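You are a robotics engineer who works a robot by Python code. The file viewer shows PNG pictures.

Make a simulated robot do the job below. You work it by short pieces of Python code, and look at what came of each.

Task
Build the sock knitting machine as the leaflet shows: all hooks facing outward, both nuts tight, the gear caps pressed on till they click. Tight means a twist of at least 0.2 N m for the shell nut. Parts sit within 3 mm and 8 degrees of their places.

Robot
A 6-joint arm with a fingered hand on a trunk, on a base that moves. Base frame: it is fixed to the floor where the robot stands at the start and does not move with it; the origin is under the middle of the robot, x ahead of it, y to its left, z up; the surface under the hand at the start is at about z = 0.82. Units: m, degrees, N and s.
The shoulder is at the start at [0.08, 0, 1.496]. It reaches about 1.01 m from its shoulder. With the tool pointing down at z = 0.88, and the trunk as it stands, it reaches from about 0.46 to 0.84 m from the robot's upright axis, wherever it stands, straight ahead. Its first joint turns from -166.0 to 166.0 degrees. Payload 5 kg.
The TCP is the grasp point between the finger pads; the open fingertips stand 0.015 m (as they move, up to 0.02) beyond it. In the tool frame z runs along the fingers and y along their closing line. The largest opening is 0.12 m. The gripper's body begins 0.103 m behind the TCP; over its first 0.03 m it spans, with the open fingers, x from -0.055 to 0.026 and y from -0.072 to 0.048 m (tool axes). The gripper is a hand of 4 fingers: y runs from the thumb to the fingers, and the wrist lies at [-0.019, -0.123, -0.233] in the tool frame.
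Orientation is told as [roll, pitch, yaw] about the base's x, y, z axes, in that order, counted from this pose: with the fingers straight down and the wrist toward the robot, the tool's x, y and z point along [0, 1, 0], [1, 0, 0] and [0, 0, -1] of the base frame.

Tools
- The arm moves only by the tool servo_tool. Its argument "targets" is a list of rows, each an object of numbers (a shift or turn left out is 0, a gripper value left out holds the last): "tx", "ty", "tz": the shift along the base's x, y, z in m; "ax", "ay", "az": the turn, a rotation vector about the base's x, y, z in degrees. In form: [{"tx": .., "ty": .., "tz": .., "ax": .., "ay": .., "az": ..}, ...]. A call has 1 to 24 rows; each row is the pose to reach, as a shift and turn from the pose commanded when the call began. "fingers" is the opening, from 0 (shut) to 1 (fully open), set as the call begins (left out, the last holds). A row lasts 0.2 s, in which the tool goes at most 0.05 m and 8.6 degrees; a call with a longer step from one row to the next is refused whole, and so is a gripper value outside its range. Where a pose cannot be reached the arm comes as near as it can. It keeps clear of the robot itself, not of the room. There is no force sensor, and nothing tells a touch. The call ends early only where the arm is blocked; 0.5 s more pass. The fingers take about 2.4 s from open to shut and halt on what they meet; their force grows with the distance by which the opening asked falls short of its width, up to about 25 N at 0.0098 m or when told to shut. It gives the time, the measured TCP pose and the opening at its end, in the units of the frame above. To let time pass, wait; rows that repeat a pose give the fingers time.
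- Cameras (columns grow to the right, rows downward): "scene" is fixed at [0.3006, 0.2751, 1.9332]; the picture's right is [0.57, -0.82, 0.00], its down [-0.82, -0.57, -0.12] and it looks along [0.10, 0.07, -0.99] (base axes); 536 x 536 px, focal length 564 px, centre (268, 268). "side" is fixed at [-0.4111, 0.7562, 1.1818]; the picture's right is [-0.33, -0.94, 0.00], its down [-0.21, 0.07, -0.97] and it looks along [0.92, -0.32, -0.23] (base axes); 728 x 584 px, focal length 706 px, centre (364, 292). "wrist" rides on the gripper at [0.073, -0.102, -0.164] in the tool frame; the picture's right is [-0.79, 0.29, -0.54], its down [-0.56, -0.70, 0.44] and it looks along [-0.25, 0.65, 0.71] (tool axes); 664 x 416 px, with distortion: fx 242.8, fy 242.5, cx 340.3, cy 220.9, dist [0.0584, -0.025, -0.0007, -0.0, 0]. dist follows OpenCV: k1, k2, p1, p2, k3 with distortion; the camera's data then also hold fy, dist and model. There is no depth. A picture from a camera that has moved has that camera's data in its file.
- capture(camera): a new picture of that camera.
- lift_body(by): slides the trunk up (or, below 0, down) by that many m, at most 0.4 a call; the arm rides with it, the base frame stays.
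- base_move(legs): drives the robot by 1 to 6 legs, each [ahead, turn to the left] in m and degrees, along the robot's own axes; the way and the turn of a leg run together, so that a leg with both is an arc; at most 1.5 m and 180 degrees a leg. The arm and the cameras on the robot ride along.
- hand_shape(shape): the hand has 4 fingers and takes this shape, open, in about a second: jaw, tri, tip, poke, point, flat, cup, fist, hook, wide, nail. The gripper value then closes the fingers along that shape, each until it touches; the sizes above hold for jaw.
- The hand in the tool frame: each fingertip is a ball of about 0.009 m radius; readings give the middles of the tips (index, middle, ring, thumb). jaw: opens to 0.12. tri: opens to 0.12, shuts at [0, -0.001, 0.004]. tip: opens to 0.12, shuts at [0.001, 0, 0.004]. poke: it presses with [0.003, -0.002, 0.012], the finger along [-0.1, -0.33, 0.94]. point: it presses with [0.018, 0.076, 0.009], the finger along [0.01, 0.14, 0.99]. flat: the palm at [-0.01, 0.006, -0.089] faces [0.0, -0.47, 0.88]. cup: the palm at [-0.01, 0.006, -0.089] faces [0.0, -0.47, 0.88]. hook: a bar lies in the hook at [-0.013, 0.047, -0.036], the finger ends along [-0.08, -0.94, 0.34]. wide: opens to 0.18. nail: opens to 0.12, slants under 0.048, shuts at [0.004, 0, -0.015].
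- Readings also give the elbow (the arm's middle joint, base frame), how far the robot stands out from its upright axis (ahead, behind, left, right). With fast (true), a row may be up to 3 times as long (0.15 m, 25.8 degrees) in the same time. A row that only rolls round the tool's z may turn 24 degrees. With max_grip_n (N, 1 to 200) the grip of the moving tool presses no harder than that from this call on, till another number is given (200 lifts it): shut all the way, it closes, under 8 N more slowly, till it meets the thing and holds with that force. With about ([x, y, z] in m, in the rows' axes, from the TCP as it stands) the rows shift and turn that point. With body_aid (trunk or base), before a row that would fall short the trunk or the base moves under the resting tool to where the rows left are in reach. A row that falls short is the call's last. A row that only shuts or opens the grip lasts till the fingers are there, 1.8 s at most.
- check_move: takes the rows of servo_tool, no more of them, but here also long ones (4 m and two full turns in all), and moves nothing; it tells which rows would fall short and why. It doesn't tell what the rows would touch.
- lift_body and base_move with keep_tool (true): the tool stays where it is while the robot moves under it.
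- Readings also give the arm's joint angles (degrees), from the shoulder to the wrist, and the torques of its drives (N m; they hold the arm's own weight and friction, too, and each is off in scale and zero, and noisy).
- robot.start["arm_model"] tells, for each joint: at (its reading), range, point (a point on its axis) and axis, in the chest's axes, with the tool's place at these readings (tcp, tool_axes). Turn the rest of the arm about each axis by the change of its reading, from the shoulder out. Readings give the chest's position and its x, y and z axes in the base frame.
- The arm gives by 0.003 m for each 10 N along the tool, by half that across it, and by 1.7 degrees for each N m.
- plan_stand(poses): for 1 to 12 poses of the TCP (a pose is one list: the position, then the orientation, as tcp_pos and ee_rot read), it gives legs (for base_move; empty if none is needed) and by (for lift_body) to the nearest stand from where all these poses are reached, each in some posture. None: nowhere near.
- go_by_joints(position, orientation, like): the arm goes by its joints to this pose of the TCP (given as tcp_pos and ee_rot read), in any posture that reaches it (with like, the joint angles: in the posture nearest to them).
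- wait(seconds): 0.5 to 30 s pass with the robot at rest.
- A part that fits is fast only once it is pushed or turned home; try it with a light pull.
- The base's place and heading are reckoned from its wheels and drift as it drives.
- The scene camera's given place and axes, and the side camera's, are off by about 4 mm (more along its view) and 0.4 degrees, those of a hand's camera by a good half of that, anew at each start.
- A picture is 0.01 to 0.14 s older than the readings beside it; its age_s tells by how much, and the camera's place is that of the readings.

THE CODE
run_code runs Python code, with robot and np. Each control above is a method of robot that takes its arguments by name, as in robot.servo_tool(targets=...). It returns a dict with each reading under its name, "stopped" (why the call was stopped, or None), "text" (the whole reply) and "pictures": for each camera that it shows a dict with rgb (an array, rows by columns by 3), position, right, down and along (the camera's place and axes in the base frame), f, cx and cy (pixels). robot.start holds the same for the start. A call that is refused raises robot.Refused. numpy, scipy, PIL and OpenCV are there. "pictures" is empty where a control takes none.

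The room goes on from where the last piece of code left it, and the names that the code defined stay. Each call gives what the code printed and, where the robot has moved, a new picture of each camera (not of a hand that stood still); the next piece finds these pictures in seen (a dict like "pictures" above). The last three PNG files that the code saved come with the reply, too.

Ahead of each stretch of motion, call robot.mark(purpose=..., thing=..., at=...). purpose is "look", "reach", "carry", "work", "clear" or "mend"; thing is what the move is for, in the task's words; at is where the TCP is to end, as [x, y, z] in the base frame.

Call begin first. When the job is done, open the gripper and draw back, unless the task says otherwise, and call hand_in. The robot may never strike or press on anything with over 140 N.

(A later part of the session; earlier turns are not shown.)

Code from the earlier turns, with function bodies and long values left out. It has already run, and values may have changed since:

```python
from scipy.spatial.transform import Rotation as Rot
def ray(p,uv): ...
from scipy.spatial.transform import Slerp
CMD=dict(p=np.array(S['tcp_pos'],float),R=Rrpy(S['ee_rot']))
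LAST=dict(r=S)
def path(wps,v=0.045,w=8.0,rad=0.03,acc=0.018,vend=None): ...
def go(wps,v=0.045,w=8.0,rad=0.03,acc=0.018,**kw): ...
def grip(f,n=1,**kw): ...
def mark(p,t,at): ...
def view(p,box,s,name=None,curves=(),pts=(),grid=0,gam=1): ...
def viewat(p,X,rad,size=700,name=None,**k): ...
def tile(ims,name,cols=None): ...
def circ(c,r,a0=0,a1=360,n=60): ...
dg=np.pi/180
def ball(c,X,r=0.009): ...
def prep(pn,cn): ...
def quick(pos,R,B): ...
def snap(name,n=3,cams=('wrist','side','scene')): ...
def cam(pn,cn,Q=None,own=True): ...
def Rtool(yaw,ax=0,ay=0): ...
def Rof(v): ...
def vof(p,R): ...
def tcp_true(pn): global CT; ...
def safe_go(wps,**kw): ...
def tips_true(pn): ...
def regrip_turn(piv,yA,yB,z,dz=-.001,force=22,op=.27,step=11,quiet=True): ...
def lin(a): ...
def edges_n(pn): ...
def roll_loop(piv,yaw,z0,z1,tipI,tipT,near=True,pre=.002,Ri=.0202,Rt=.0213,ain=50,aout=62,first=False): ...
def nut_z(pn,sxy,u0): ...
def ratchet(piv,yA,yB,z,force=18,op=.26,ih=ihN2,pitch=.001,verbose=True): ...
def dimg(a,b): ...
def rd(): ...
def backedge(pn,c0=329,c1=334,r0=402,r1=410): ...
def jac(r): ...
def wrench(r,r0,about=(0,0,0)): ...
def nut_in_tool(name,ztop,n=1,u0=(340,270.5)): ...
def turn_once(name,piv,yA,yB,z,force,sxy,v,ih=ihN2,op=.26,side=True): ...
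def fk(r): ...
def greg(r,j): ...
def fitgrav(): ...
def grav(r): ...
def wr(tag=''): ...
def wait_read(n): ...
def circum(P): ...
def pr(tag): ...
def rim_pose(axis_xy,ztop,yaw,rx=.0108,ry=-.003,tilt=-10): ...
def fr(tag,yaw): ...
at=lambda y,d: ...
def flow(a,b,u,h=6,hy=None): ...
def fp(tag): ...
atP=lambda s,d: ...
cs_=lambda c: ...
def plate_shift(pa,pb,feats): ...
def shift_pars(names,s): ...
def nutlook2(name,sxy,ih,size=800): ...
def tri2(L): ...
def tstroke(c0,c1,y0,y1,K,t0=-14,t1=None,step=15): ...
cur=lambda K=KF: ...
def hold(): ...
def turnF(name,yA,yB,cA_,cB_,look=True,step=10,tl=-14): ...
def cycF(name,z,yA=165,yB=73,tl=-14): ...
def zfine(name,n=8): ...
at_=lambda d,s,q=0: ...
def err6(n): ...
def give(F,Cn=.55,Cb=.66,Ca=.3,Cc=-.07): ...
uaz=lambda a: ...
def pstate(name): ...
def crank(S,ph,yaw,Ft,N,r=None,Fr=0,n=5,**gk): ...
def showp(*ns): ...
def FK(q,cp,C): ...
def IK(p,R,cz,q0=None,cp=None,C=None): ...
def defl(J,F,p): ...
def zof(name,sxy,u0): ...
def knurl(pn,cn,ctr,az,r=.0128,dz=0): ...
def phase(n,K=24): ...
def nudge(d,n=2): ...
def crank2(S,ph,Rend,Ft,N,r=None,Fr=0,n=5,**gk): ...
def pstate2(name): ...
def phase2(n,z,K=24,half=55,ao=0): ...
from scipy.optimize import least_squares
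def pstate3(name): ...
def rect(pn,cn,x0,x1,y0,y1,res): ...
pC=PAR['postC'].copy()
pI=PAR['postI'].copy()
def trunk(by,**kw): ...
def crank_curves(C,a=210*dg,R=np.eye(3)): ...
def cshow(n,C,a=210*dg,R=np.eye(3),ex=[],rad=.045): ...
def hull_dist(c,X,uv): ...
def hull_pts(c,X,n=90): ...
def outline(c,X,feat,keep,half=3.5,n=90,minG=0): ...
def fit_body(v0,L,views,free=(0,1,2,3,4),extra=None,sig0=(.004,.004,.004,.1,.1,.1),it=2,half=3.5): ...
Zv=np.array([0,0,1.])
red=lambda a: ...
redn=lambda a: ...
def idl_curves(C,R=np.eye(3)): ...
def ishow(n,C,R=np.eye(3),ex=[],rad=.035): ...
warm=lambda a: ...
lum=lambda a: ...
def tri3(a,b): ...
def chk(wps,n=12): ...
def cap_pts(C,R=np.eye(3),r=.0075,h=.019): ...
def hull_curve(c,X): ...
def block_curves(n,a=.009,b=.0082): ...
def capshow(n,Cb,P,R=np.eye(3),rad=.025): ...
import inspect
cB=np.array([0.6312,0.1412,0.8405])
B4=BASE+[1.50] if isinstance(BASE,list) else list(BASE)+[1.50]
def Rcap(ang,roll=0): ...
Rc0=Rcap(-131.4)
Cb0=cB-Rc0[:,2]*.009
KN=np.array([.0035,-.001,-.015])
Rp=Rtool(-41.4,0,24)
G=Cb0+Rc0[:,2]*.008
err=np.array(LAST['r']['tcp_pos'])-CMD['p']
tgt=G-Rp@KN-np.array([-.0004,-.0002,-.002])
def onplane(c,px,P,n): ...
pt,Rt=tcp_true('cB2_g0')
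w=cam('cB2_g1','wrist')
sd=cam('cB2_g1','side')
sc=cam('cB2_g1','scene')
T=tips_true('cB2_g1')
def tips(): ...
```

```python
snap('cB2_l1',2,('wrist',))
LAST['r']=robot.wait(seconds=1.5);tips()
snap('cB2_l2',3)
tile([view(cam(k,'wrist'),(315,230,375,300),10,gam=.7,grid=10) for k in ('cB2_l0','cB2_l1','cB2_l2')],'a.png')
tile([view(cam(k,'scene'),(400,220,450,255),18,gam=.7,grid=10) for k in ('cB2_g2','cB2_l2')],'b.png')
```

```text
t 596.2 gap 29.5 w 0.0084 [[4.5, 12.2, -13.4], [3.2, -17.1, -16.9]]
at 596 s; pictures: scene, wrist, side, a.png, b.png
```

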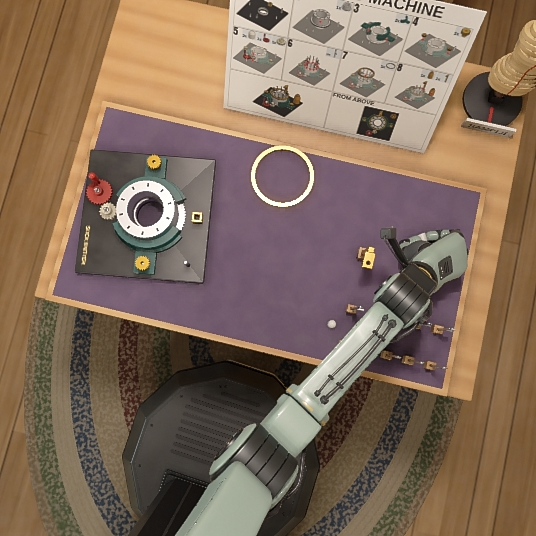

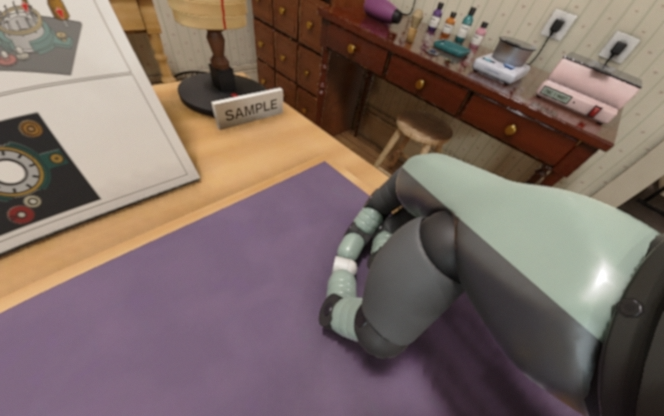

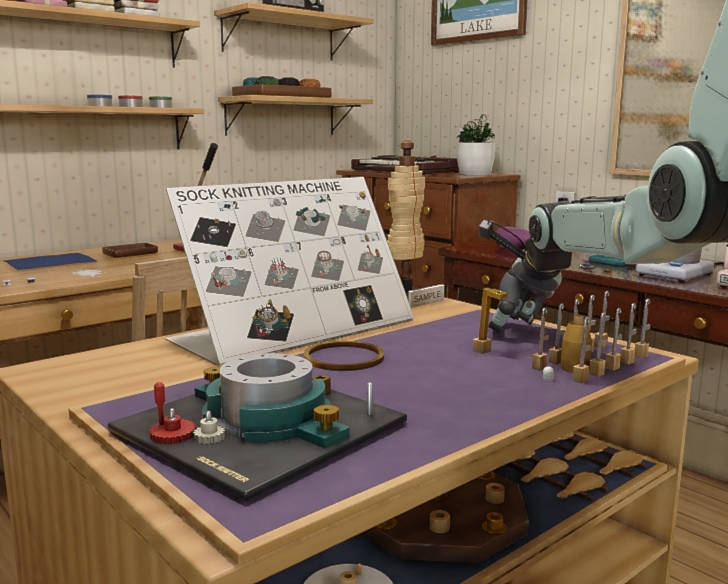

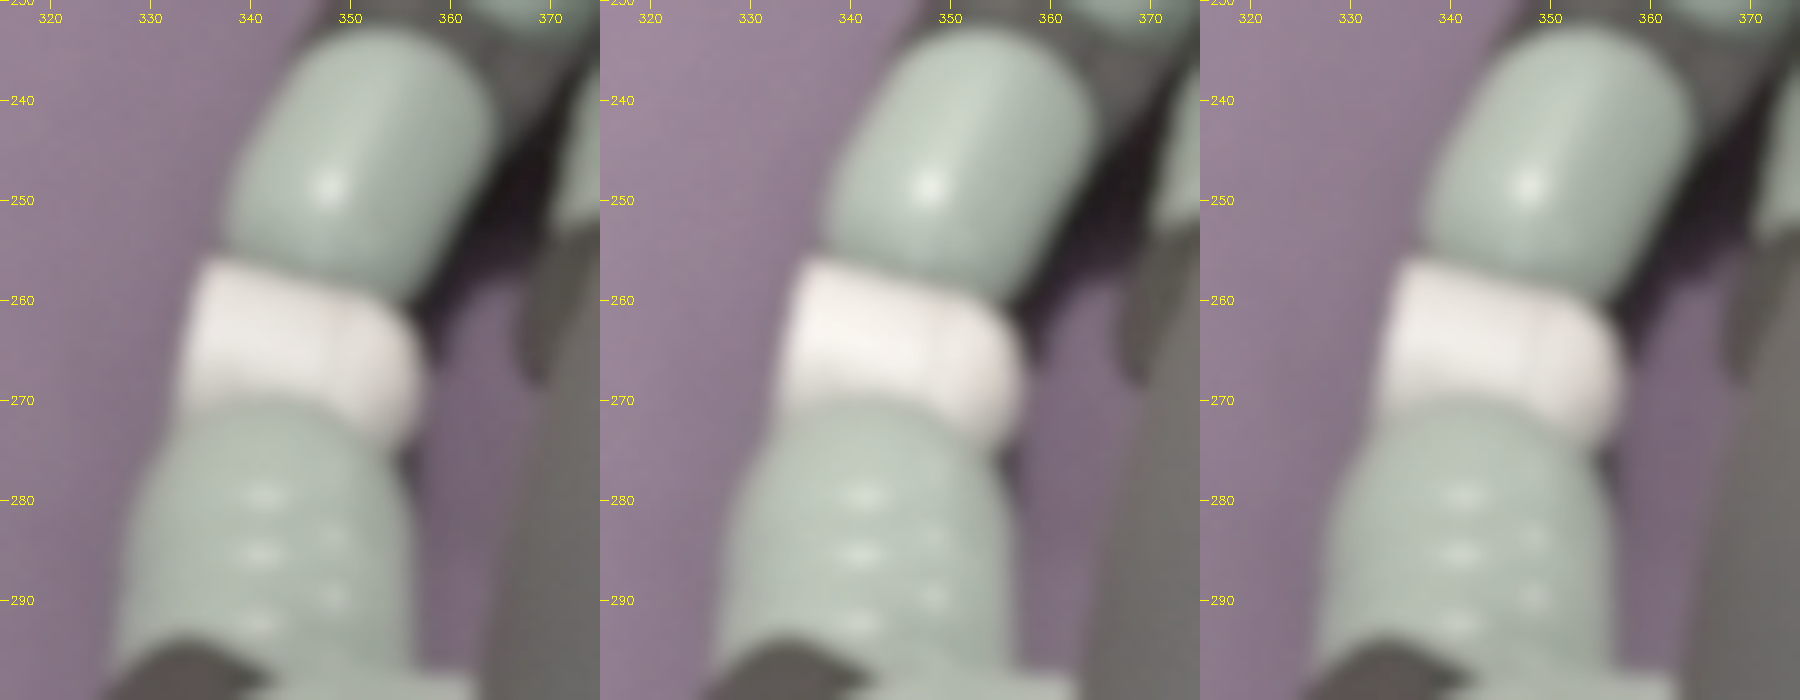

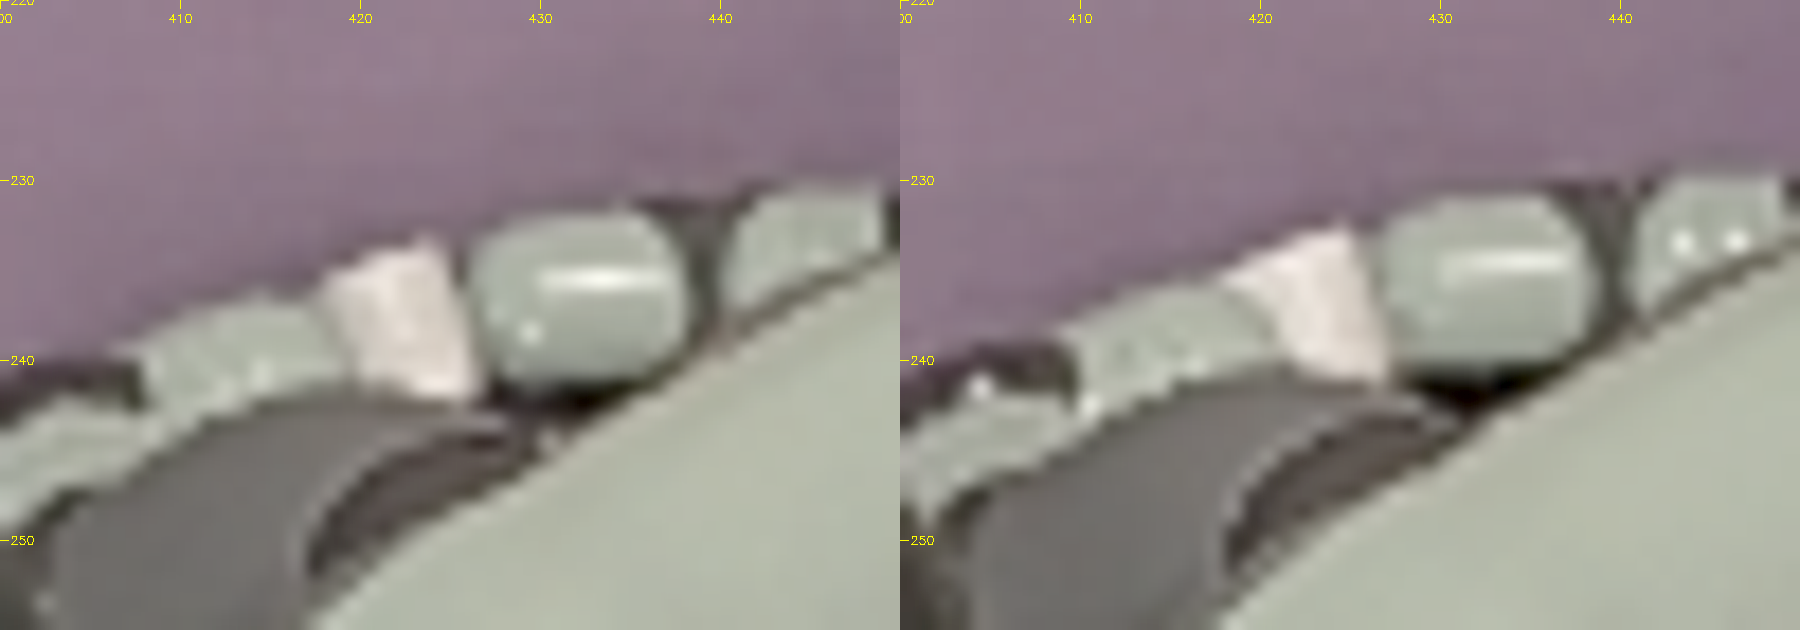

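```python
w=cam('cB2_l2','wrist');sc=cam('cB2_l2','scene');sd=cam('cB2_l2','side');pt,Rt=tcp_true('cB2_l2')
idx=np.array([[4.5,12.2,-13.4],[4.5,30,-20],[6,49,-40],[8,42,-85]])*1e-3
thb=np.array([[3.2,-17.1,-16.9],[2,-40,-20],[-3,-50,-48],[-5,-35,-95]])*1e-3
def capsules(c,L,rs): return [ball(c,pt+Rt@l,r) for l,r in zip(L,rs)]
cv_=lambda c: capsules(c,idx,[.009,.009,.010,.011])+capsules(c,thb,[.010,.011,.014,.018])
tile([view(w,(290,150,480,380),3.8,gam=.6,grid=10,curves=cv_(w)),view(sc,(385,215,475,275),11,gam=.6,grid=10,curves=cv_(sc))],'a.png')
view(sd,(470,250,570,350),9,'b.png',gam=.6,grid=10,curves=cv_(sd));
sc0=cam('cB2_hov','scene');CC=np.array([.3627,.6016,0])
view(sc0,(80,160,200,280),9,'c.png',gam=.7,grid=10,curves=[circ(CC+[0,0,.88],.0696)]+[np.array([CC+[0,0,.88]+uaz(t)*r for r in(.055,.075)]) for t in (140,150,160,90,80)]);
```

```text
at 596 s; pictures: a.png, b.png, c.png
```

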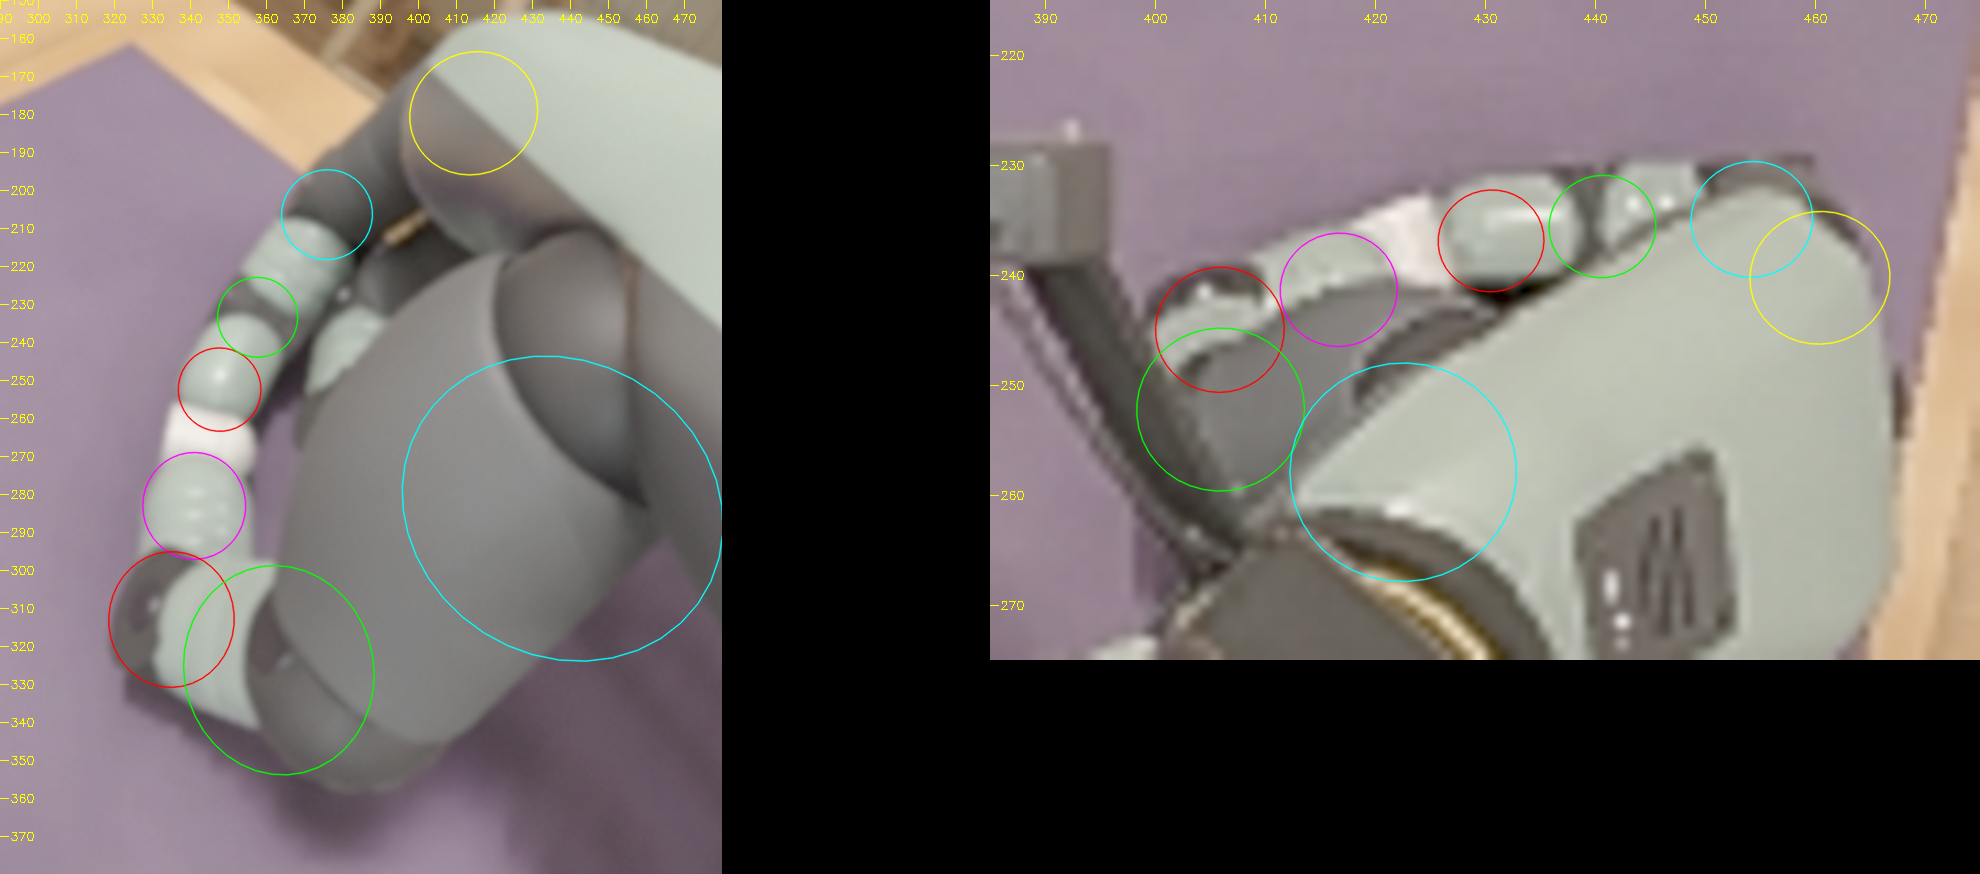

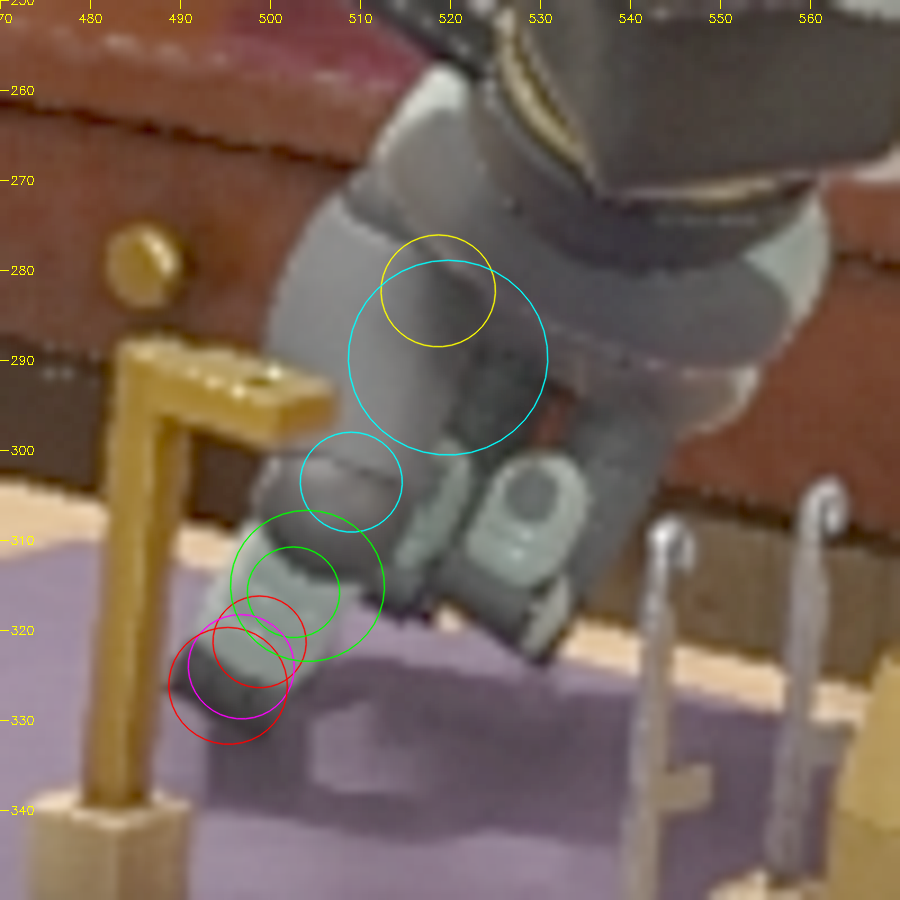

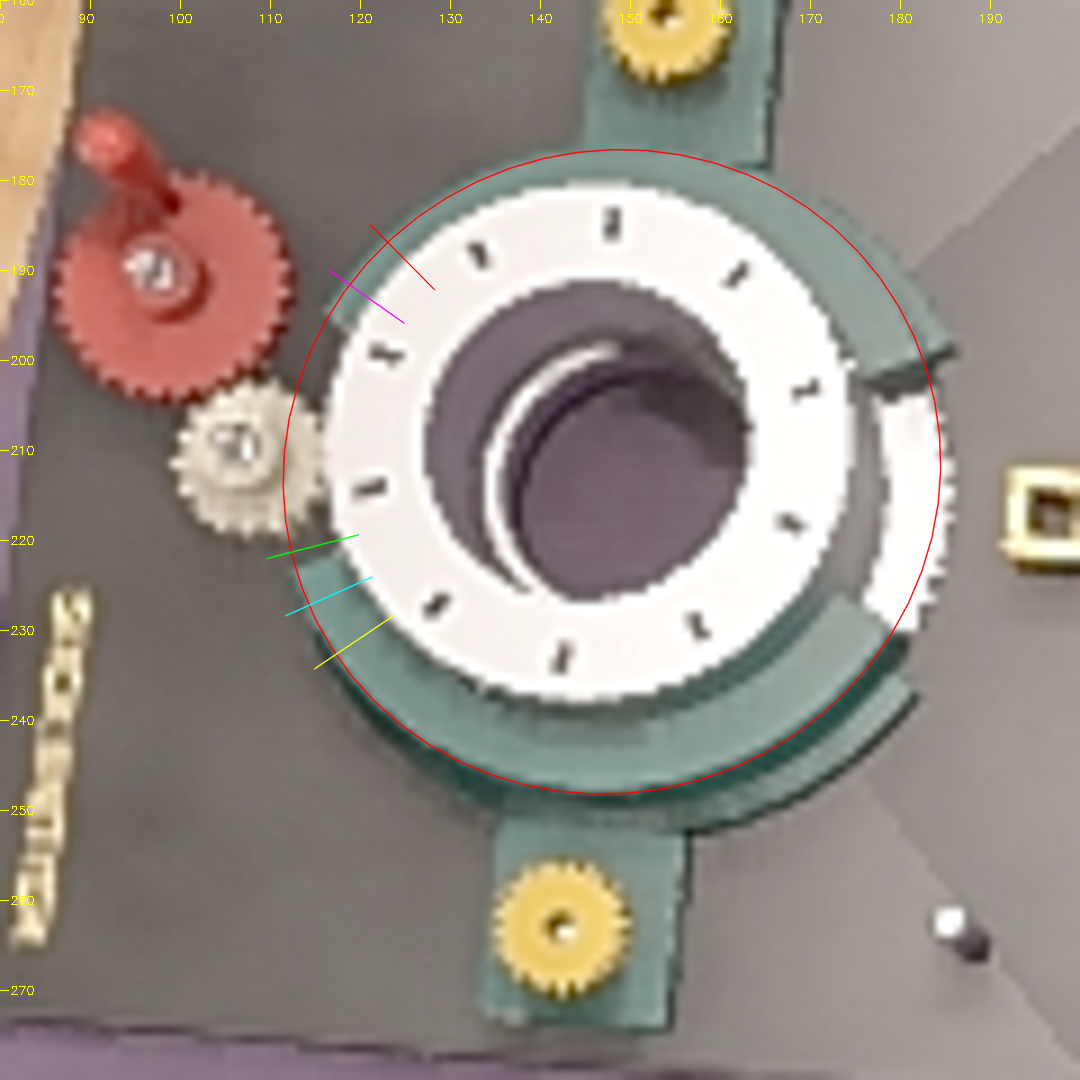

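```python
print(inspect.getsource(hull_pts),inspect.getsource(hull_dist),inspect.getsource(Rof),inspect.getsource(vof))
bright=lambda v: v.mean(-1)
# size from the free cap in cB2_g1 (wrist), pose from hand
def fitcap(pn,v0,r0,h0,keep,free_size=False,prior=None,half=2.5):
    c=cam(pn,'wrist');v=np.r_[v0,r0,h0]
    R00=Rof(v0)
    def mk(x): return cap_pts(v0[:3]+x[:3],Rot.from_rotvec(R00[:,:2]@x[3:5]).as_matrix()@R00,r0+x[5],h0+x[6])
    x=np.zeros(7);sg=np.array([.002,.002,.002,.1,.1]+([.001,.002] if free_size else [1e-6,1e-6]))
    for it in range(3):
        ob=outline(c,mk(x),bright,keep,half if it==0 else 1.5,n=120,minG=1.0)
        f=lambda x: np.r_[hull_dist(c,mk(x),ob)/.3/np.sqrt(len(ob)/20),x/sg,prior(v0[:3]+x[:3],Rot.from_rotvec(R00[:,:2]@x[3:5]).as_matrix()@R00,r0+x[5]) if prior else []]
        s=least_squares(f,x,loss='soft_l1',x_scale=sg);x=s.x
    sdv=np.sqrt(np.diag(np.linalg.inv(s.jac.T@s.jac)))
    return v0[:3]+x[:3],Rot.from_rotvec(R00[:,:2]@x[3:5]).as_matrix()@R00,r0+x[5],h0+x[6],ob,sdv
v0=np.r_[Cb0,Rot.from_matrix(Rc0).as_rotvec()];print(np.round(Rof(v0)-Rc0,3))
C1,R1_,r1,h1,ob,sdv=fitcap('cB2_g1',v0,.0075,.019,lambda q:q[:,1]<271+(q[:,0]-334)*.2,True,lambda C,R,r:[(C[2]-.833-r)/.0005,R[2,2]/.005])
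print(C1,R1_[:,2],r1,h1,sdv)
c=cam('cB2_g1','wrist');view(c,(325,245,370,290),18,'a.png',gam=.8,grid=5,curves=[hull_curve(c,cap_pts(C1,R1_,r1,h1))],pts=[ob]);
```

```text
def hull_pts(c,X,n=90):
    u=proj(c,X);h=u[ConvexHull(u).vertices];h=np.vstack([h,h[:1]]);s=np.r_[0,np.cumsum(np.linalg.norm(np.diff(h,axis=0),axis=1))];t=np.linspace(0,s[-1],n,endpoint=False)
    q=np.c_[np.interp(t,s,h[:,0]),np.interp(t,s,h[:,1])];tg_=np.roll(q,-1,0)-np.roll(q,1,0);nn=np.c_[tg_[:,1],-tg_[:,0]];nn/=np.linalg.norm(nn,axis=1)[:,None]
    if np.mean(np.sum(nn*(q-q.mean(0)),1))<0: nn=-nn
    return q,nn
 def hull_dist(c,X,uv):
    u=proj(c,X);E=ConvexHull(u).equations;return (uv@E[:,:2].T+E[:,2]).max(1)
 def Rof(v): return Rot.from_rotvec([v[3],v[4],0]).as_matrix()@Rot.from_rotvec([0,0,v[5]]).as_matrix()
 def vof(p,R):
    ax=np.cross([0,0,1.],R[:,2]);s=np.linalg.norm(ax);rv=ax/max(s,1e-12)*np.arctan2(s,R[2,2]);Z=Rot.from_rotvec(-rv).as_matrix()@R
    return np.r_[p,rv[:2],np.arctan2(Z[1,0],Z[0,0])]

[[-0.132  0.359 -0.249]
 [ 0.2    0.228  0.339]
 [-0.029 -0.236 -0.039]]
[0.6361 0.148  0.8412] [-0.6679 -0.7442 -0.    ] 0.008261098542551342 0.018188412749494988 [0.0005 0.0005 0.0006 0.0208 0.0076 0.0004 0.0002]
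at 596 s; pictures: a.png
```

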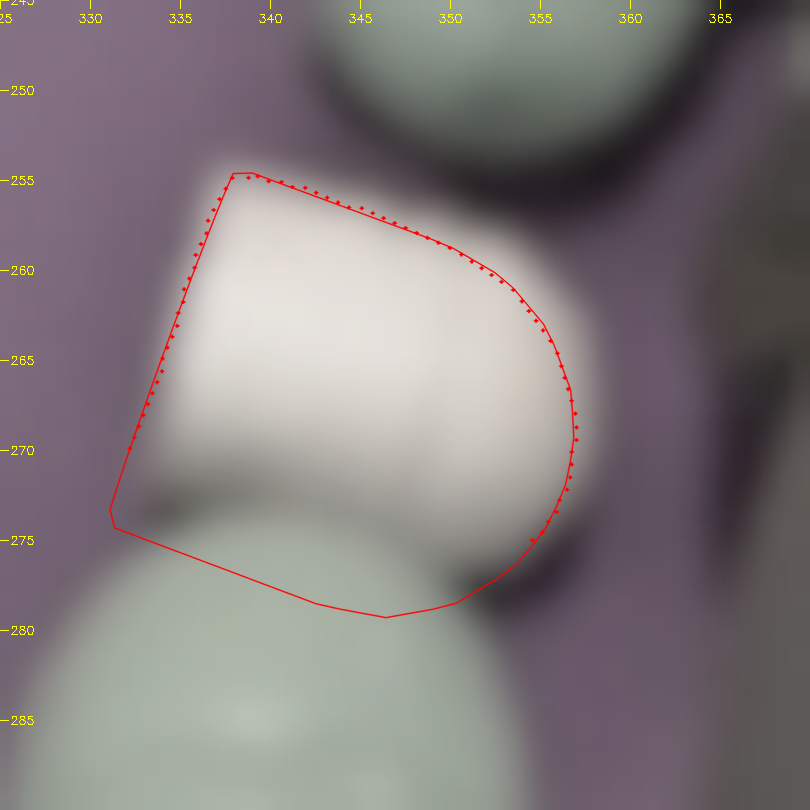

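```python
RC,HC=.0074,.0183
kp1=lambda q:q[:,1]<269+(q[:,0]-334)*.2
C1,R1_,_,_,ob,sdv=fitcap('cB2_g1',vof(Cb0,Rc0),RC,HC,kp1,False,lambda C,R,r:[(C[2]-.833-r)/.0005,R[2,2]/.005])
p1_,Q1=tcp_true('cB2_g1');print('before',np.round((C1-p1_)@Q1*1e3,1),np.round(R1_[:,2]@Q1,3))
C0=pt+Rt@((C1-p1_)@Q1)
def pri(C,R,r):
    m=(C+R[:,2]*.008-pt)@Rt;return [(m[1]+.002)/.0008,(R[:,2]@Rt[:,1])/.04]
C2,R2_,_,_,ob,sdv=fitcap('cB2_l2',vof(C0,Rt@Q1.T@R1_),RC,HC,lambda q:q[:,1]<268+(q[:,0]-334)*.2,False,pri)
capH=((C2-pt)@Rt,R2_[:,2]@Rt);print('in hand',np.round(capH[0]*1e3,1),np.round(capH[1],3),sdv, 'tilt',np.degrees(np.arctan2(-capH[1][0],-capH[1][2])))
tile([view(w,(325,245,370,290),18,gam=.8,grid=5,curves=[hull_curve(w,cap_pts(C2,R2_,RC,HC))],pts=[ob]),view(sc,(410,225,438,253),29,gam=.8,grid=5,curves=[hull_curve(sc,cap_pts(C2,R2_,RC,HC))])],'a.png')
def spheres(L,rs,n=6):
    L=np.array(L);o=[]
    for i in range(len(L)-1):
        for s in np.linspace(0,1,n): o.append(np.r_[L[i]*(1-s)+L[i+1]*s,rs[i]*(1-s)+rs[i+1]*s])
    return np.array(o)
def nailS(op=0):
    I=np.array([[4.5,12.2+op,-13.4],[4.5,30+op,-21],[7,49+op*.6,-42],[10,42,-85]])*1e-3;Tb=np.array([[3.2,-17.1-op,-16.9],[3,-40-op,-20],[1,-52-op*.6,-55],[0,-35,-95]])*1e-3
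    return spheres(I,[.0095,.0095,.011,.012]),spheres(Tb,[.0105,.012,.014,.021])
def dcyl(X,c,r,top):
    a=np.hypot(X[:,0]-c[0],X[:,1]-c[1])-r;b=X[:,2]-top
    return np.where((a>0)&(b>0),np.hypot(a,b),np.maximum(a,b))
def clear_(S,p,R,obs):
    X=p+S[:,:3]@R.T;o={}
    for k,(c,r,top) in obs.items():
        d=dcyl(X,c,r,top)-S[:,3]
        if k=='shell':
            an=np.degrees(np.arctan2(X[:,1]-c[1],X[:,0]-c[0]));e=np.clip(np.minimum(142-an%360,an%360-96),0,None)*dg*.07;d=np.hypot(np.maximum(d+S[:,3],0),e)-S[:,3]
        o[k]=round(d.min()*1e3)
    return o
OB=dict(cyl=(CC,.054,.9053),shell=(CC,.0696,.880),pC=(pC,.0025,.8764),pI=(pI,.0025,.8764),handle=((.357,.722),.005,.9035),hubC=(pC,.009,.8655))
def Rcap_place(yaw):
    R=Rtool(yaw,0,-66);z=R@capH[1];ax=np.cross(z,Zv);return Rot.from_rotvec(ax/np.linalg.norm(ax)*np.arccos(z[2])).as_matrix()@R
for P,nm,yws in ((pI,'pI',range(30,91,8)),(pC,'pC',range(64,121,8))):
    for yw in yws:
        R=Rcap_place(yw);p=np.r_[P[:2],.8705]-R@capH[0];ob_={k:v for k,v in OB.items() if k!=nm}
        I,Tb=nailS(3);print(nm,yw,'idx',clear_(I,p,R,ob_),'thb',clear_(Tb,p,R,ob_))
```

```text
before [10.  -1.1 -9.8] [-0.904  0.133 -0.406]
in hand [10.3 -3.3 -9.8] [-0.903  0.173 -0.393] [0.0004 0.0004 0.0009 0.0211 0.0294 0.     0.    ] tilt 66.4671195517729
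pI 30 idx {'cyl': 24, 'shell': 14, 'pC': 4, 'handle': -9, 'hubC': 12} thb {'cyl': 26, 'shell': 13, 'pC': 44, 'handle': 60, 'hubC': 39}
pI 38 idx {'cyl': 26, 'shell': 16, 'pC': 2, 'handle': -2, 'hubC': 10} thb {'cyl': 23, 'shell': 10, 'pC': 46, 'handle': 61, 'hubC': 40}
pI 46 idx {'cyl': 28, 'shell': 18, 'pC': 2, 'handle': 5, 'hubC': 10} thb {'cyl': 21, 'shell': 6, 'pC': 47, 'handle': 62, 'hubC': 41}
pI 54 idx {'cyl': 30, 'shell': 21, 'pC': 2, 'handle': 11, 'hubC': 10} thb {'cyl': 17, 'shell': 2, 'pC': 47, 'handle': 62, 'hubC': 42}
pI 62 idx {'cyl': 32, 'shell': 23, 'pC': 4, 'handle': 16, 'hubC': 10} thb {'cyl': 12, 'shell': -3, 'pC': 48, 'handle': 62, 'hubC': 42}
pI 70 idx {'cyl': 34, 'shell': 25, 'pC': 8, 'handle': 20, 'hubC': 11} thb {'cyl': 6, 'shell': -9, 'pC': 48, 'handle': 62, 'hubC': 43}
pI 78 idx {'cyl': 35, 'shell': 27, 'pC': 11, 'handle': 24, 'hubC': 13} thb {'cyl': 1, 'shell': -12, 'pC': 48, 'handle': 62, 'hubC': 43}
pI 86 idx {'cyl': 36, 'shell': 29, 'pC': 15, 'handle': 29, 'hubC': 15} thb {'cyl': -5, 'shell': -12, 'pC': 48, 'handle': 61, 'hubC': 42}
pC 64 idx {'cyl': 64, 'shell': 48, 'pI': 48, 'handle': -3, 'hubC': 7} thb {'cyl': 23, 'shell': 20, 'pI': -10, 'handle': 21, 'hubC': 4}
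pC 72 idx {'cyl': 65, 'shell': 50, 'pI': 47, 'handle': -1, 'hubC': 7} thb {'cyl': 18, 'shell': 15, 'pI': -13, 'handle': 21, 'hubC': 4}
pC 80 idx {'cyl': 66, 'shell': 50, 'pI': 47, 'handle': 1, 'hubC': 7} thb {'cyl': 14, 'shell': 10, 'pI': -11, 'handle': 20, 'hubC': 4}
pC 88 idx {'cyl': 66, 'shell': 51, 'pI': 46, 'handle': 4, 'hubC': 7} thb {'cyl': 10, 'shell': 4, 'pI': -6, 'handle': 19, 'hubC': 4}
pC 96 idx {'cyl': 67, 'shell': 51, 'pI': 45, 'handle': 6, 'hubC': 7} thb {'cyl': 5, 'shell': -1, 'pI': -2, 'handle': 18, 'hubC': 4}
pC 104 idx {'cyl': 66, 'shell': 51, 'pI': 44, 'handle': 8, 'hubC': 7} thb {'cyl': -1, 'shell': -1, 'pI': 3, 'handle': 16, 'hubC': 4}
pC 112 idx {'cyl': 66, 'shell': 51, 'pI': 42, 'handle': 10, 'hubC': 7} thb {'cyl': -9, 'shell': -7, 'pI': 9, 'handle': 15, 'hubC': 4}
pC 120 idx {'cyl': 65, 'shell': 51, 'pI': 41, 'handle': 11, 'hubC': 7} thb {'cyl': -15, 'shell': -9, 'pI': 14, 'handle': 13, 'hubC': 4}
at 596 s; pictures: a.png
```

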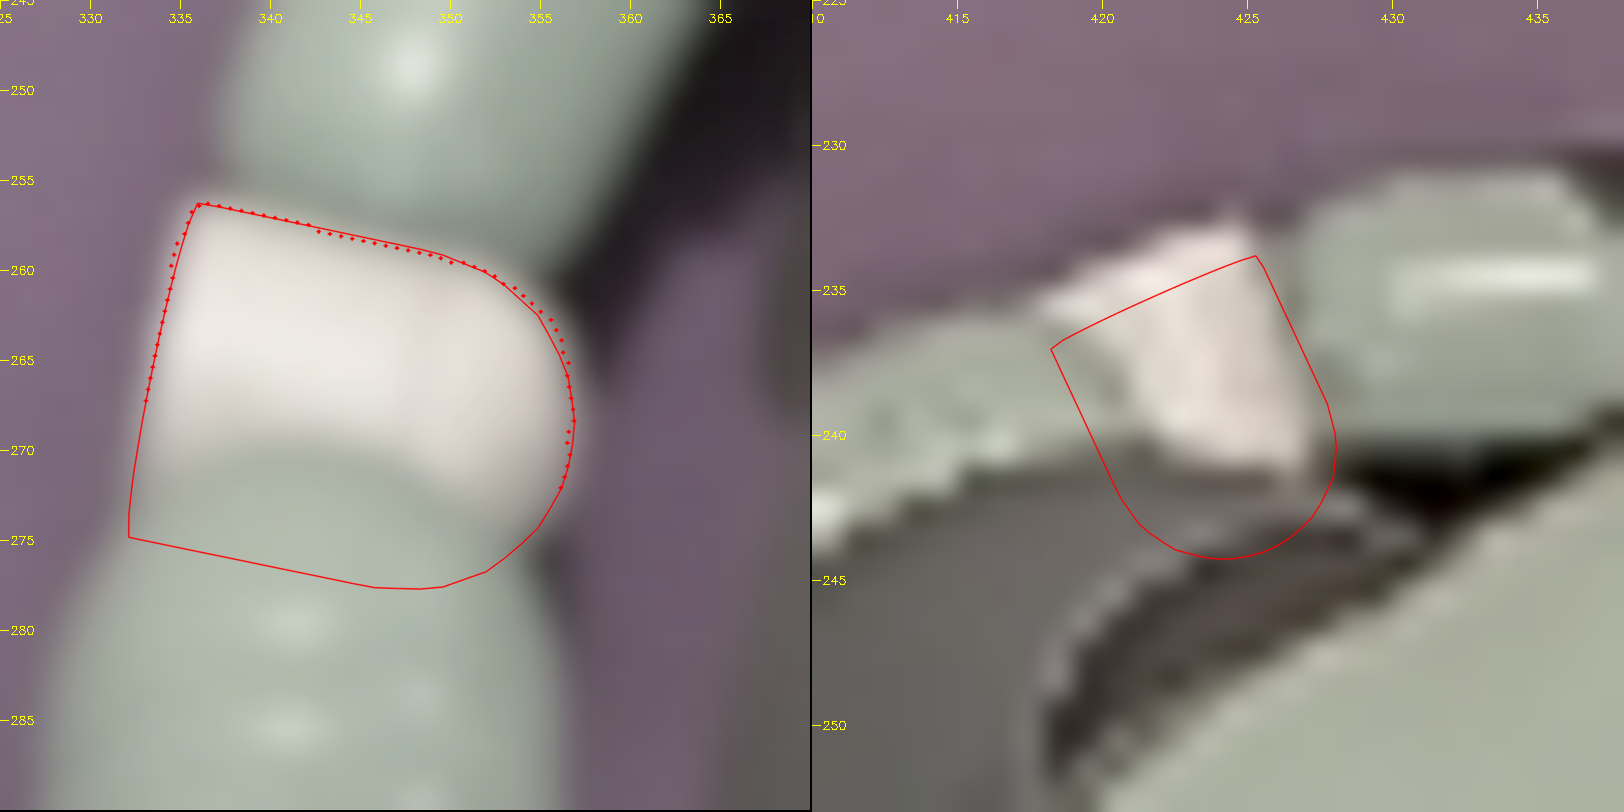

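```python
axH=np.array([-.900,.14,-.413]);axH/=np.linalg.norm(axH);capH=(np.array([.0103,-.0030,-.0098]),axH)
def Rcap_place(yaw,less=0):
    R=Rtool(yaw,0,-66);z=R@capH[1];ax=np.cross(z,Zv);R=Rot.from_rotvec(ax/np.linalg.norm(ax)*np.arccos(z[2])).as_matrix()@R
    return R@Rot.from_rotvec([0,less,0],degrees=True).as_matrix()
Rq=Rcap_place(49,3);tq=np.r_[pI[:2],.8764+.012]-Rq@capH[0]+np.array([.0007,.0006,.002])
Rm=Slerp([0,1],Rot.from_matrix([CMD['R'],Rq]))(.55).as_matrix()
wps=[(CMD['p']+[0,0,.09],CMD['R'],.025),((0.48,0.42,1.0),Rm),(tq+[0,0,.075],Rq),(tq,Rq,.02)]
pl=path(wps,rad=.06);cp=np.array([p+R@[.075,-.108,-.17] for p,R in pl]);print(len(pl));print(np.round(cp[::2],3))
print([quick(p,R,B4)[:2] for p,R in pl[::4]])
mark('carry','gear cap',tq)
safe_go(wps,rad=.06);tips()
snap('cB2_over',4)
```

```text
23
[[0.552 0.214 1.036]
 [0.552 0.215 1.085]
 [0.527 0.257 1.111]
 [0.468 0.347 1.106]
 [0.408 0.429 1.096]
 [0.347 0.5   1.084]
 [0.285 0.565 1.059]
 [0.223 0.622 1.023]
 [0.166 0.672 0.99 ]
 [0.126 0.701 0.96 ]
 [0.122 0.709 0.923]
 [0.122 0.709 0.893]]
[(np.float64(0.651), 37), (np.float64(0.579), 51), (np.float64(0.514), 57), (np.float64(0.522), 68), (np.float64(0.607), 75), (np.float64(0.679), 74)]
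t 601.3 tcp [0.3318, 0.6678, 0.8931] [-62.2, -8.2, 48.4] err mm [-1.2 -1.  -2.3] deg [ 0.21  0.01 -0.53] w 0.0081 stop None
   q [-61.5, 20.4, 0.0, 53.3, -77.2, -74.3, 37.0] tq [0.28, 18.75, 0.72, 9.78, -1.87, -0.38, 0.21] chest [-0.0797, 0.187, 1.5004]
t 601.3 gap 28.1 w 0.0081 [[4.8, 10.9, -14.7], [3.2, -17.1, -16.9]]
at 601 s; pictures: scene, wrist, side
```

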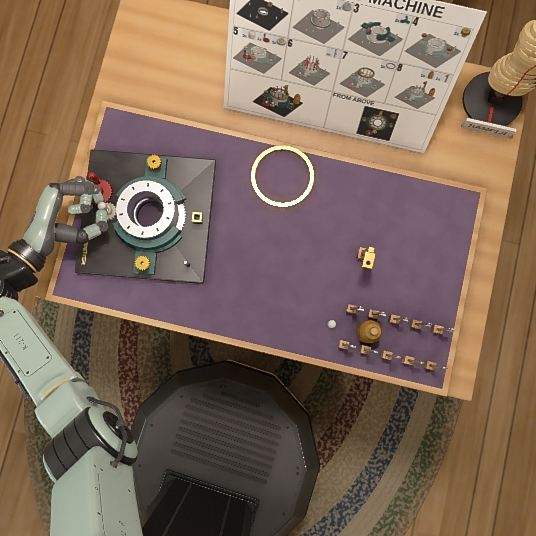

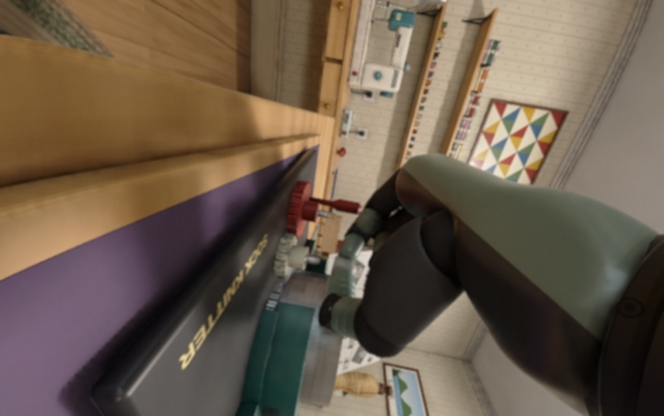

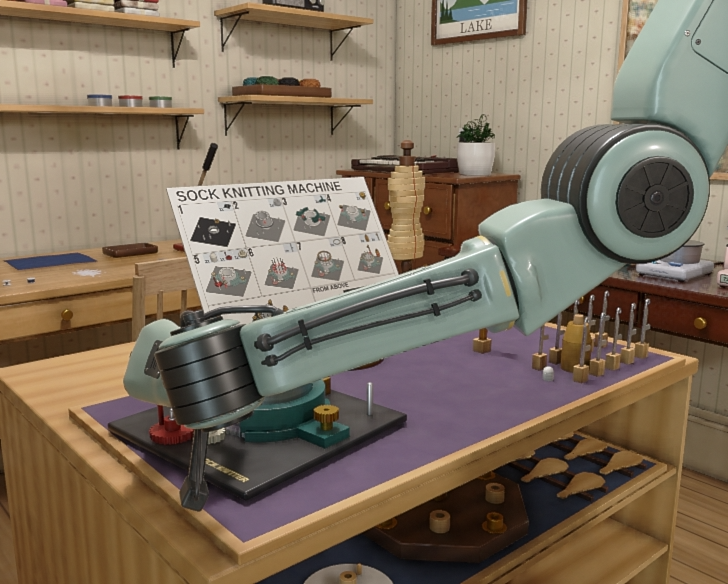

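```python
prep('cB2_over','wrist');w=cam('cB2_over','wrist');sc=cam('cB2_over','scene');pt,Rt=tcp_true('cB2_over')
def capR(z):
    x=np.cross([0,1,.01],z);x/=np.linalg.norm(x);return np.c_[x,np.cross(z,x),z]
Cw=pt+Rt@capH[0];Rw=capR(Rt@capH[1]);print(Cw-pI,Rw[:,2])
def post_curves(P): return [np.vstack([circ(P-[0,0,.001],.0025),circ(P-[0,0,.011],.0025)])]
cv_=lambda c:[hull_curve(c,cap_pts(Cw,Rw,RC,HC)),hull_curve(c,post_curves(pI)[0]),hull_curve(c,post_curves(pC)[0]),circ(np.r_[pI[:2],.8655],.009)]
tile([view(w,(285,195,375,295),10,gam=.6,grid=10,curves=cv_(w)),view(sc,(80,180,125,230),20,gam=.8,grid=5,curves=cv_(sc))],'a.png')
tile([view(w,(300,240,365,290),15,gam=.6,grid=10),view(sc,(90,195,120,222),28,gam=1,grid=5)],'b.png')
```

```text
[ 0.0006 -0.0004  0.012 ] [ 0.0365 -0.0386  0.9986]
at 601 s; pictures: a.png, b.png
```

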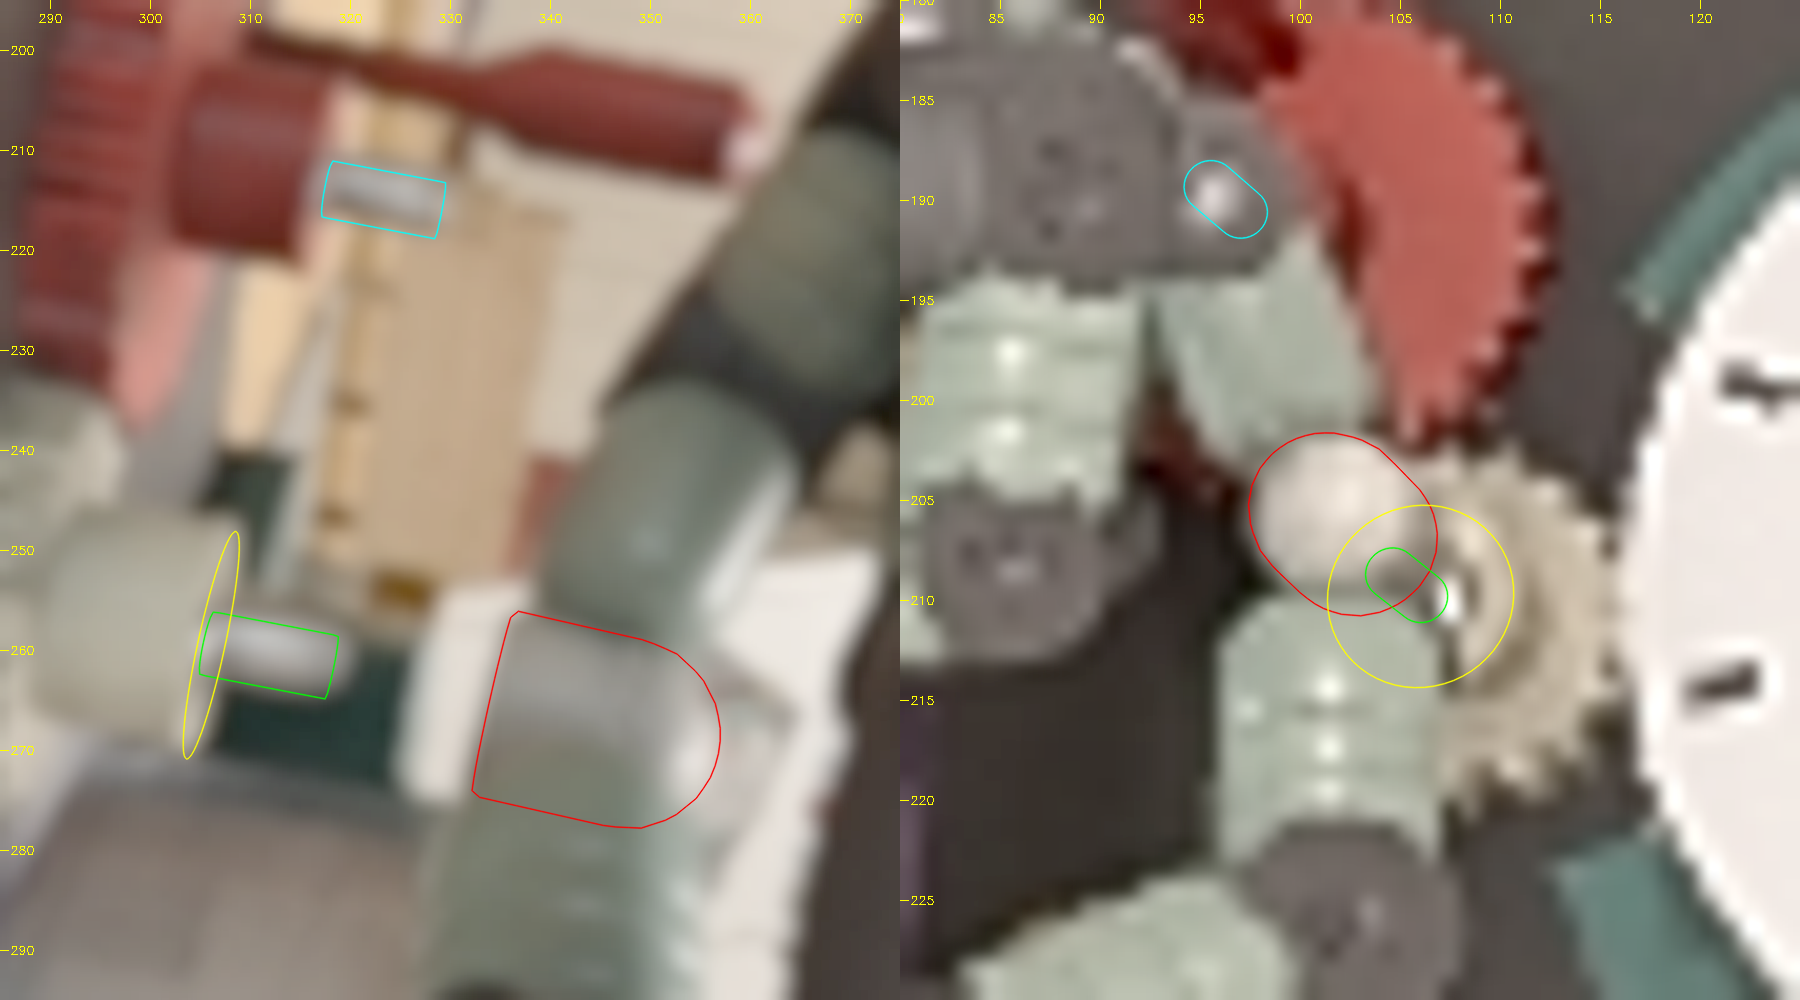

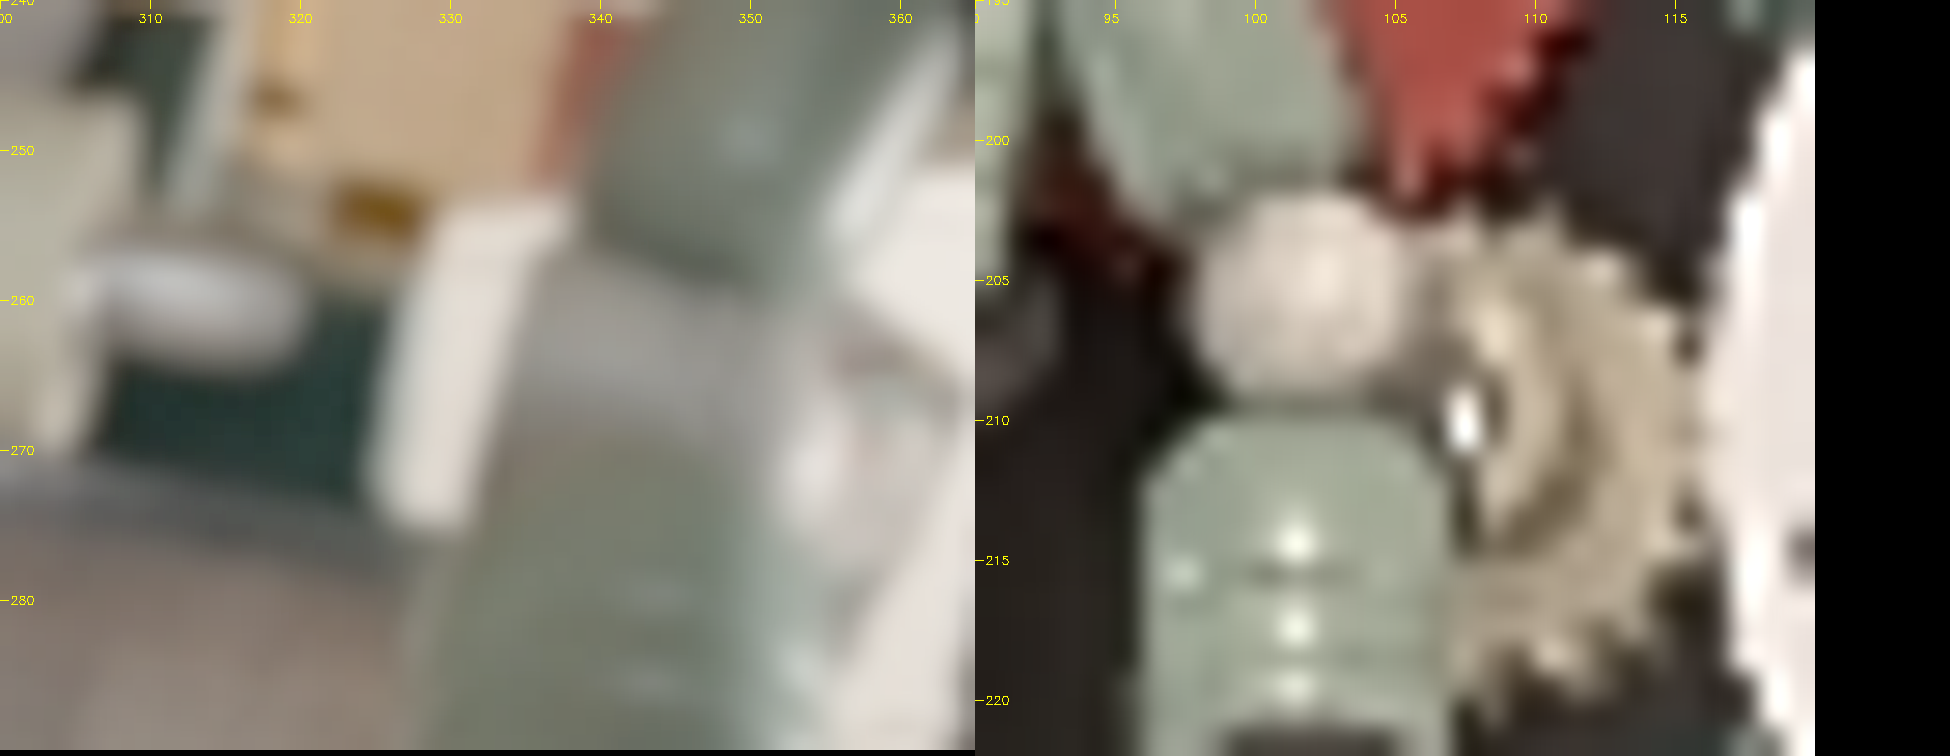

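```python
mark('carry','gear cap',CMD['p']+[0,0,-.017])
nudge([-.5,.1,-10.5],3);wr('a')
def capview(pn):
    global w,sc,pt,Rt,Cw,Rw
    snap(pn,3);prep(pn,'wrist');w=cam(pn,'wrist');sc=cam(pn,'scene');pt,Rt=tcp_true(pn);Cw=pt+Rt@capH[0];Rw=capR(Rt@capH[1]);print(np.round((Cw-pI)*1e3,1),np.round(Rw[:,2],3))
    tile([view(w,(300,235,365,295),15,gam=.6,grid=10,curves=cv_(w)),view(sc,(90,193,120,223),30,gam=1,grid=5,curves=cv_(sc))],'a.png')
    tile([view(w,(300,195,370,295),9,gam=.6,grid=10),view(cam('cB2_hov','scene'),(90,193,120,223),30,gam=1,grid=5,curves=cv_(sc)[1:])],'b.png')
capview('cB2_o2')
```

```text
a t 602.3 yaw 48 F [-0.4  0.6 -0.7] Tz 0.25 w 0.0075 [[5.0, 12.1, -14.3], [3.2, -17.1, -16.9]] err [ 1.8 -1.2 -0. ]
[-1.7  0.9  1.1] [ 0.038 -0.04   0.998]
at 602 s; pictures: scene, wrist, side, a.png, b.png
```

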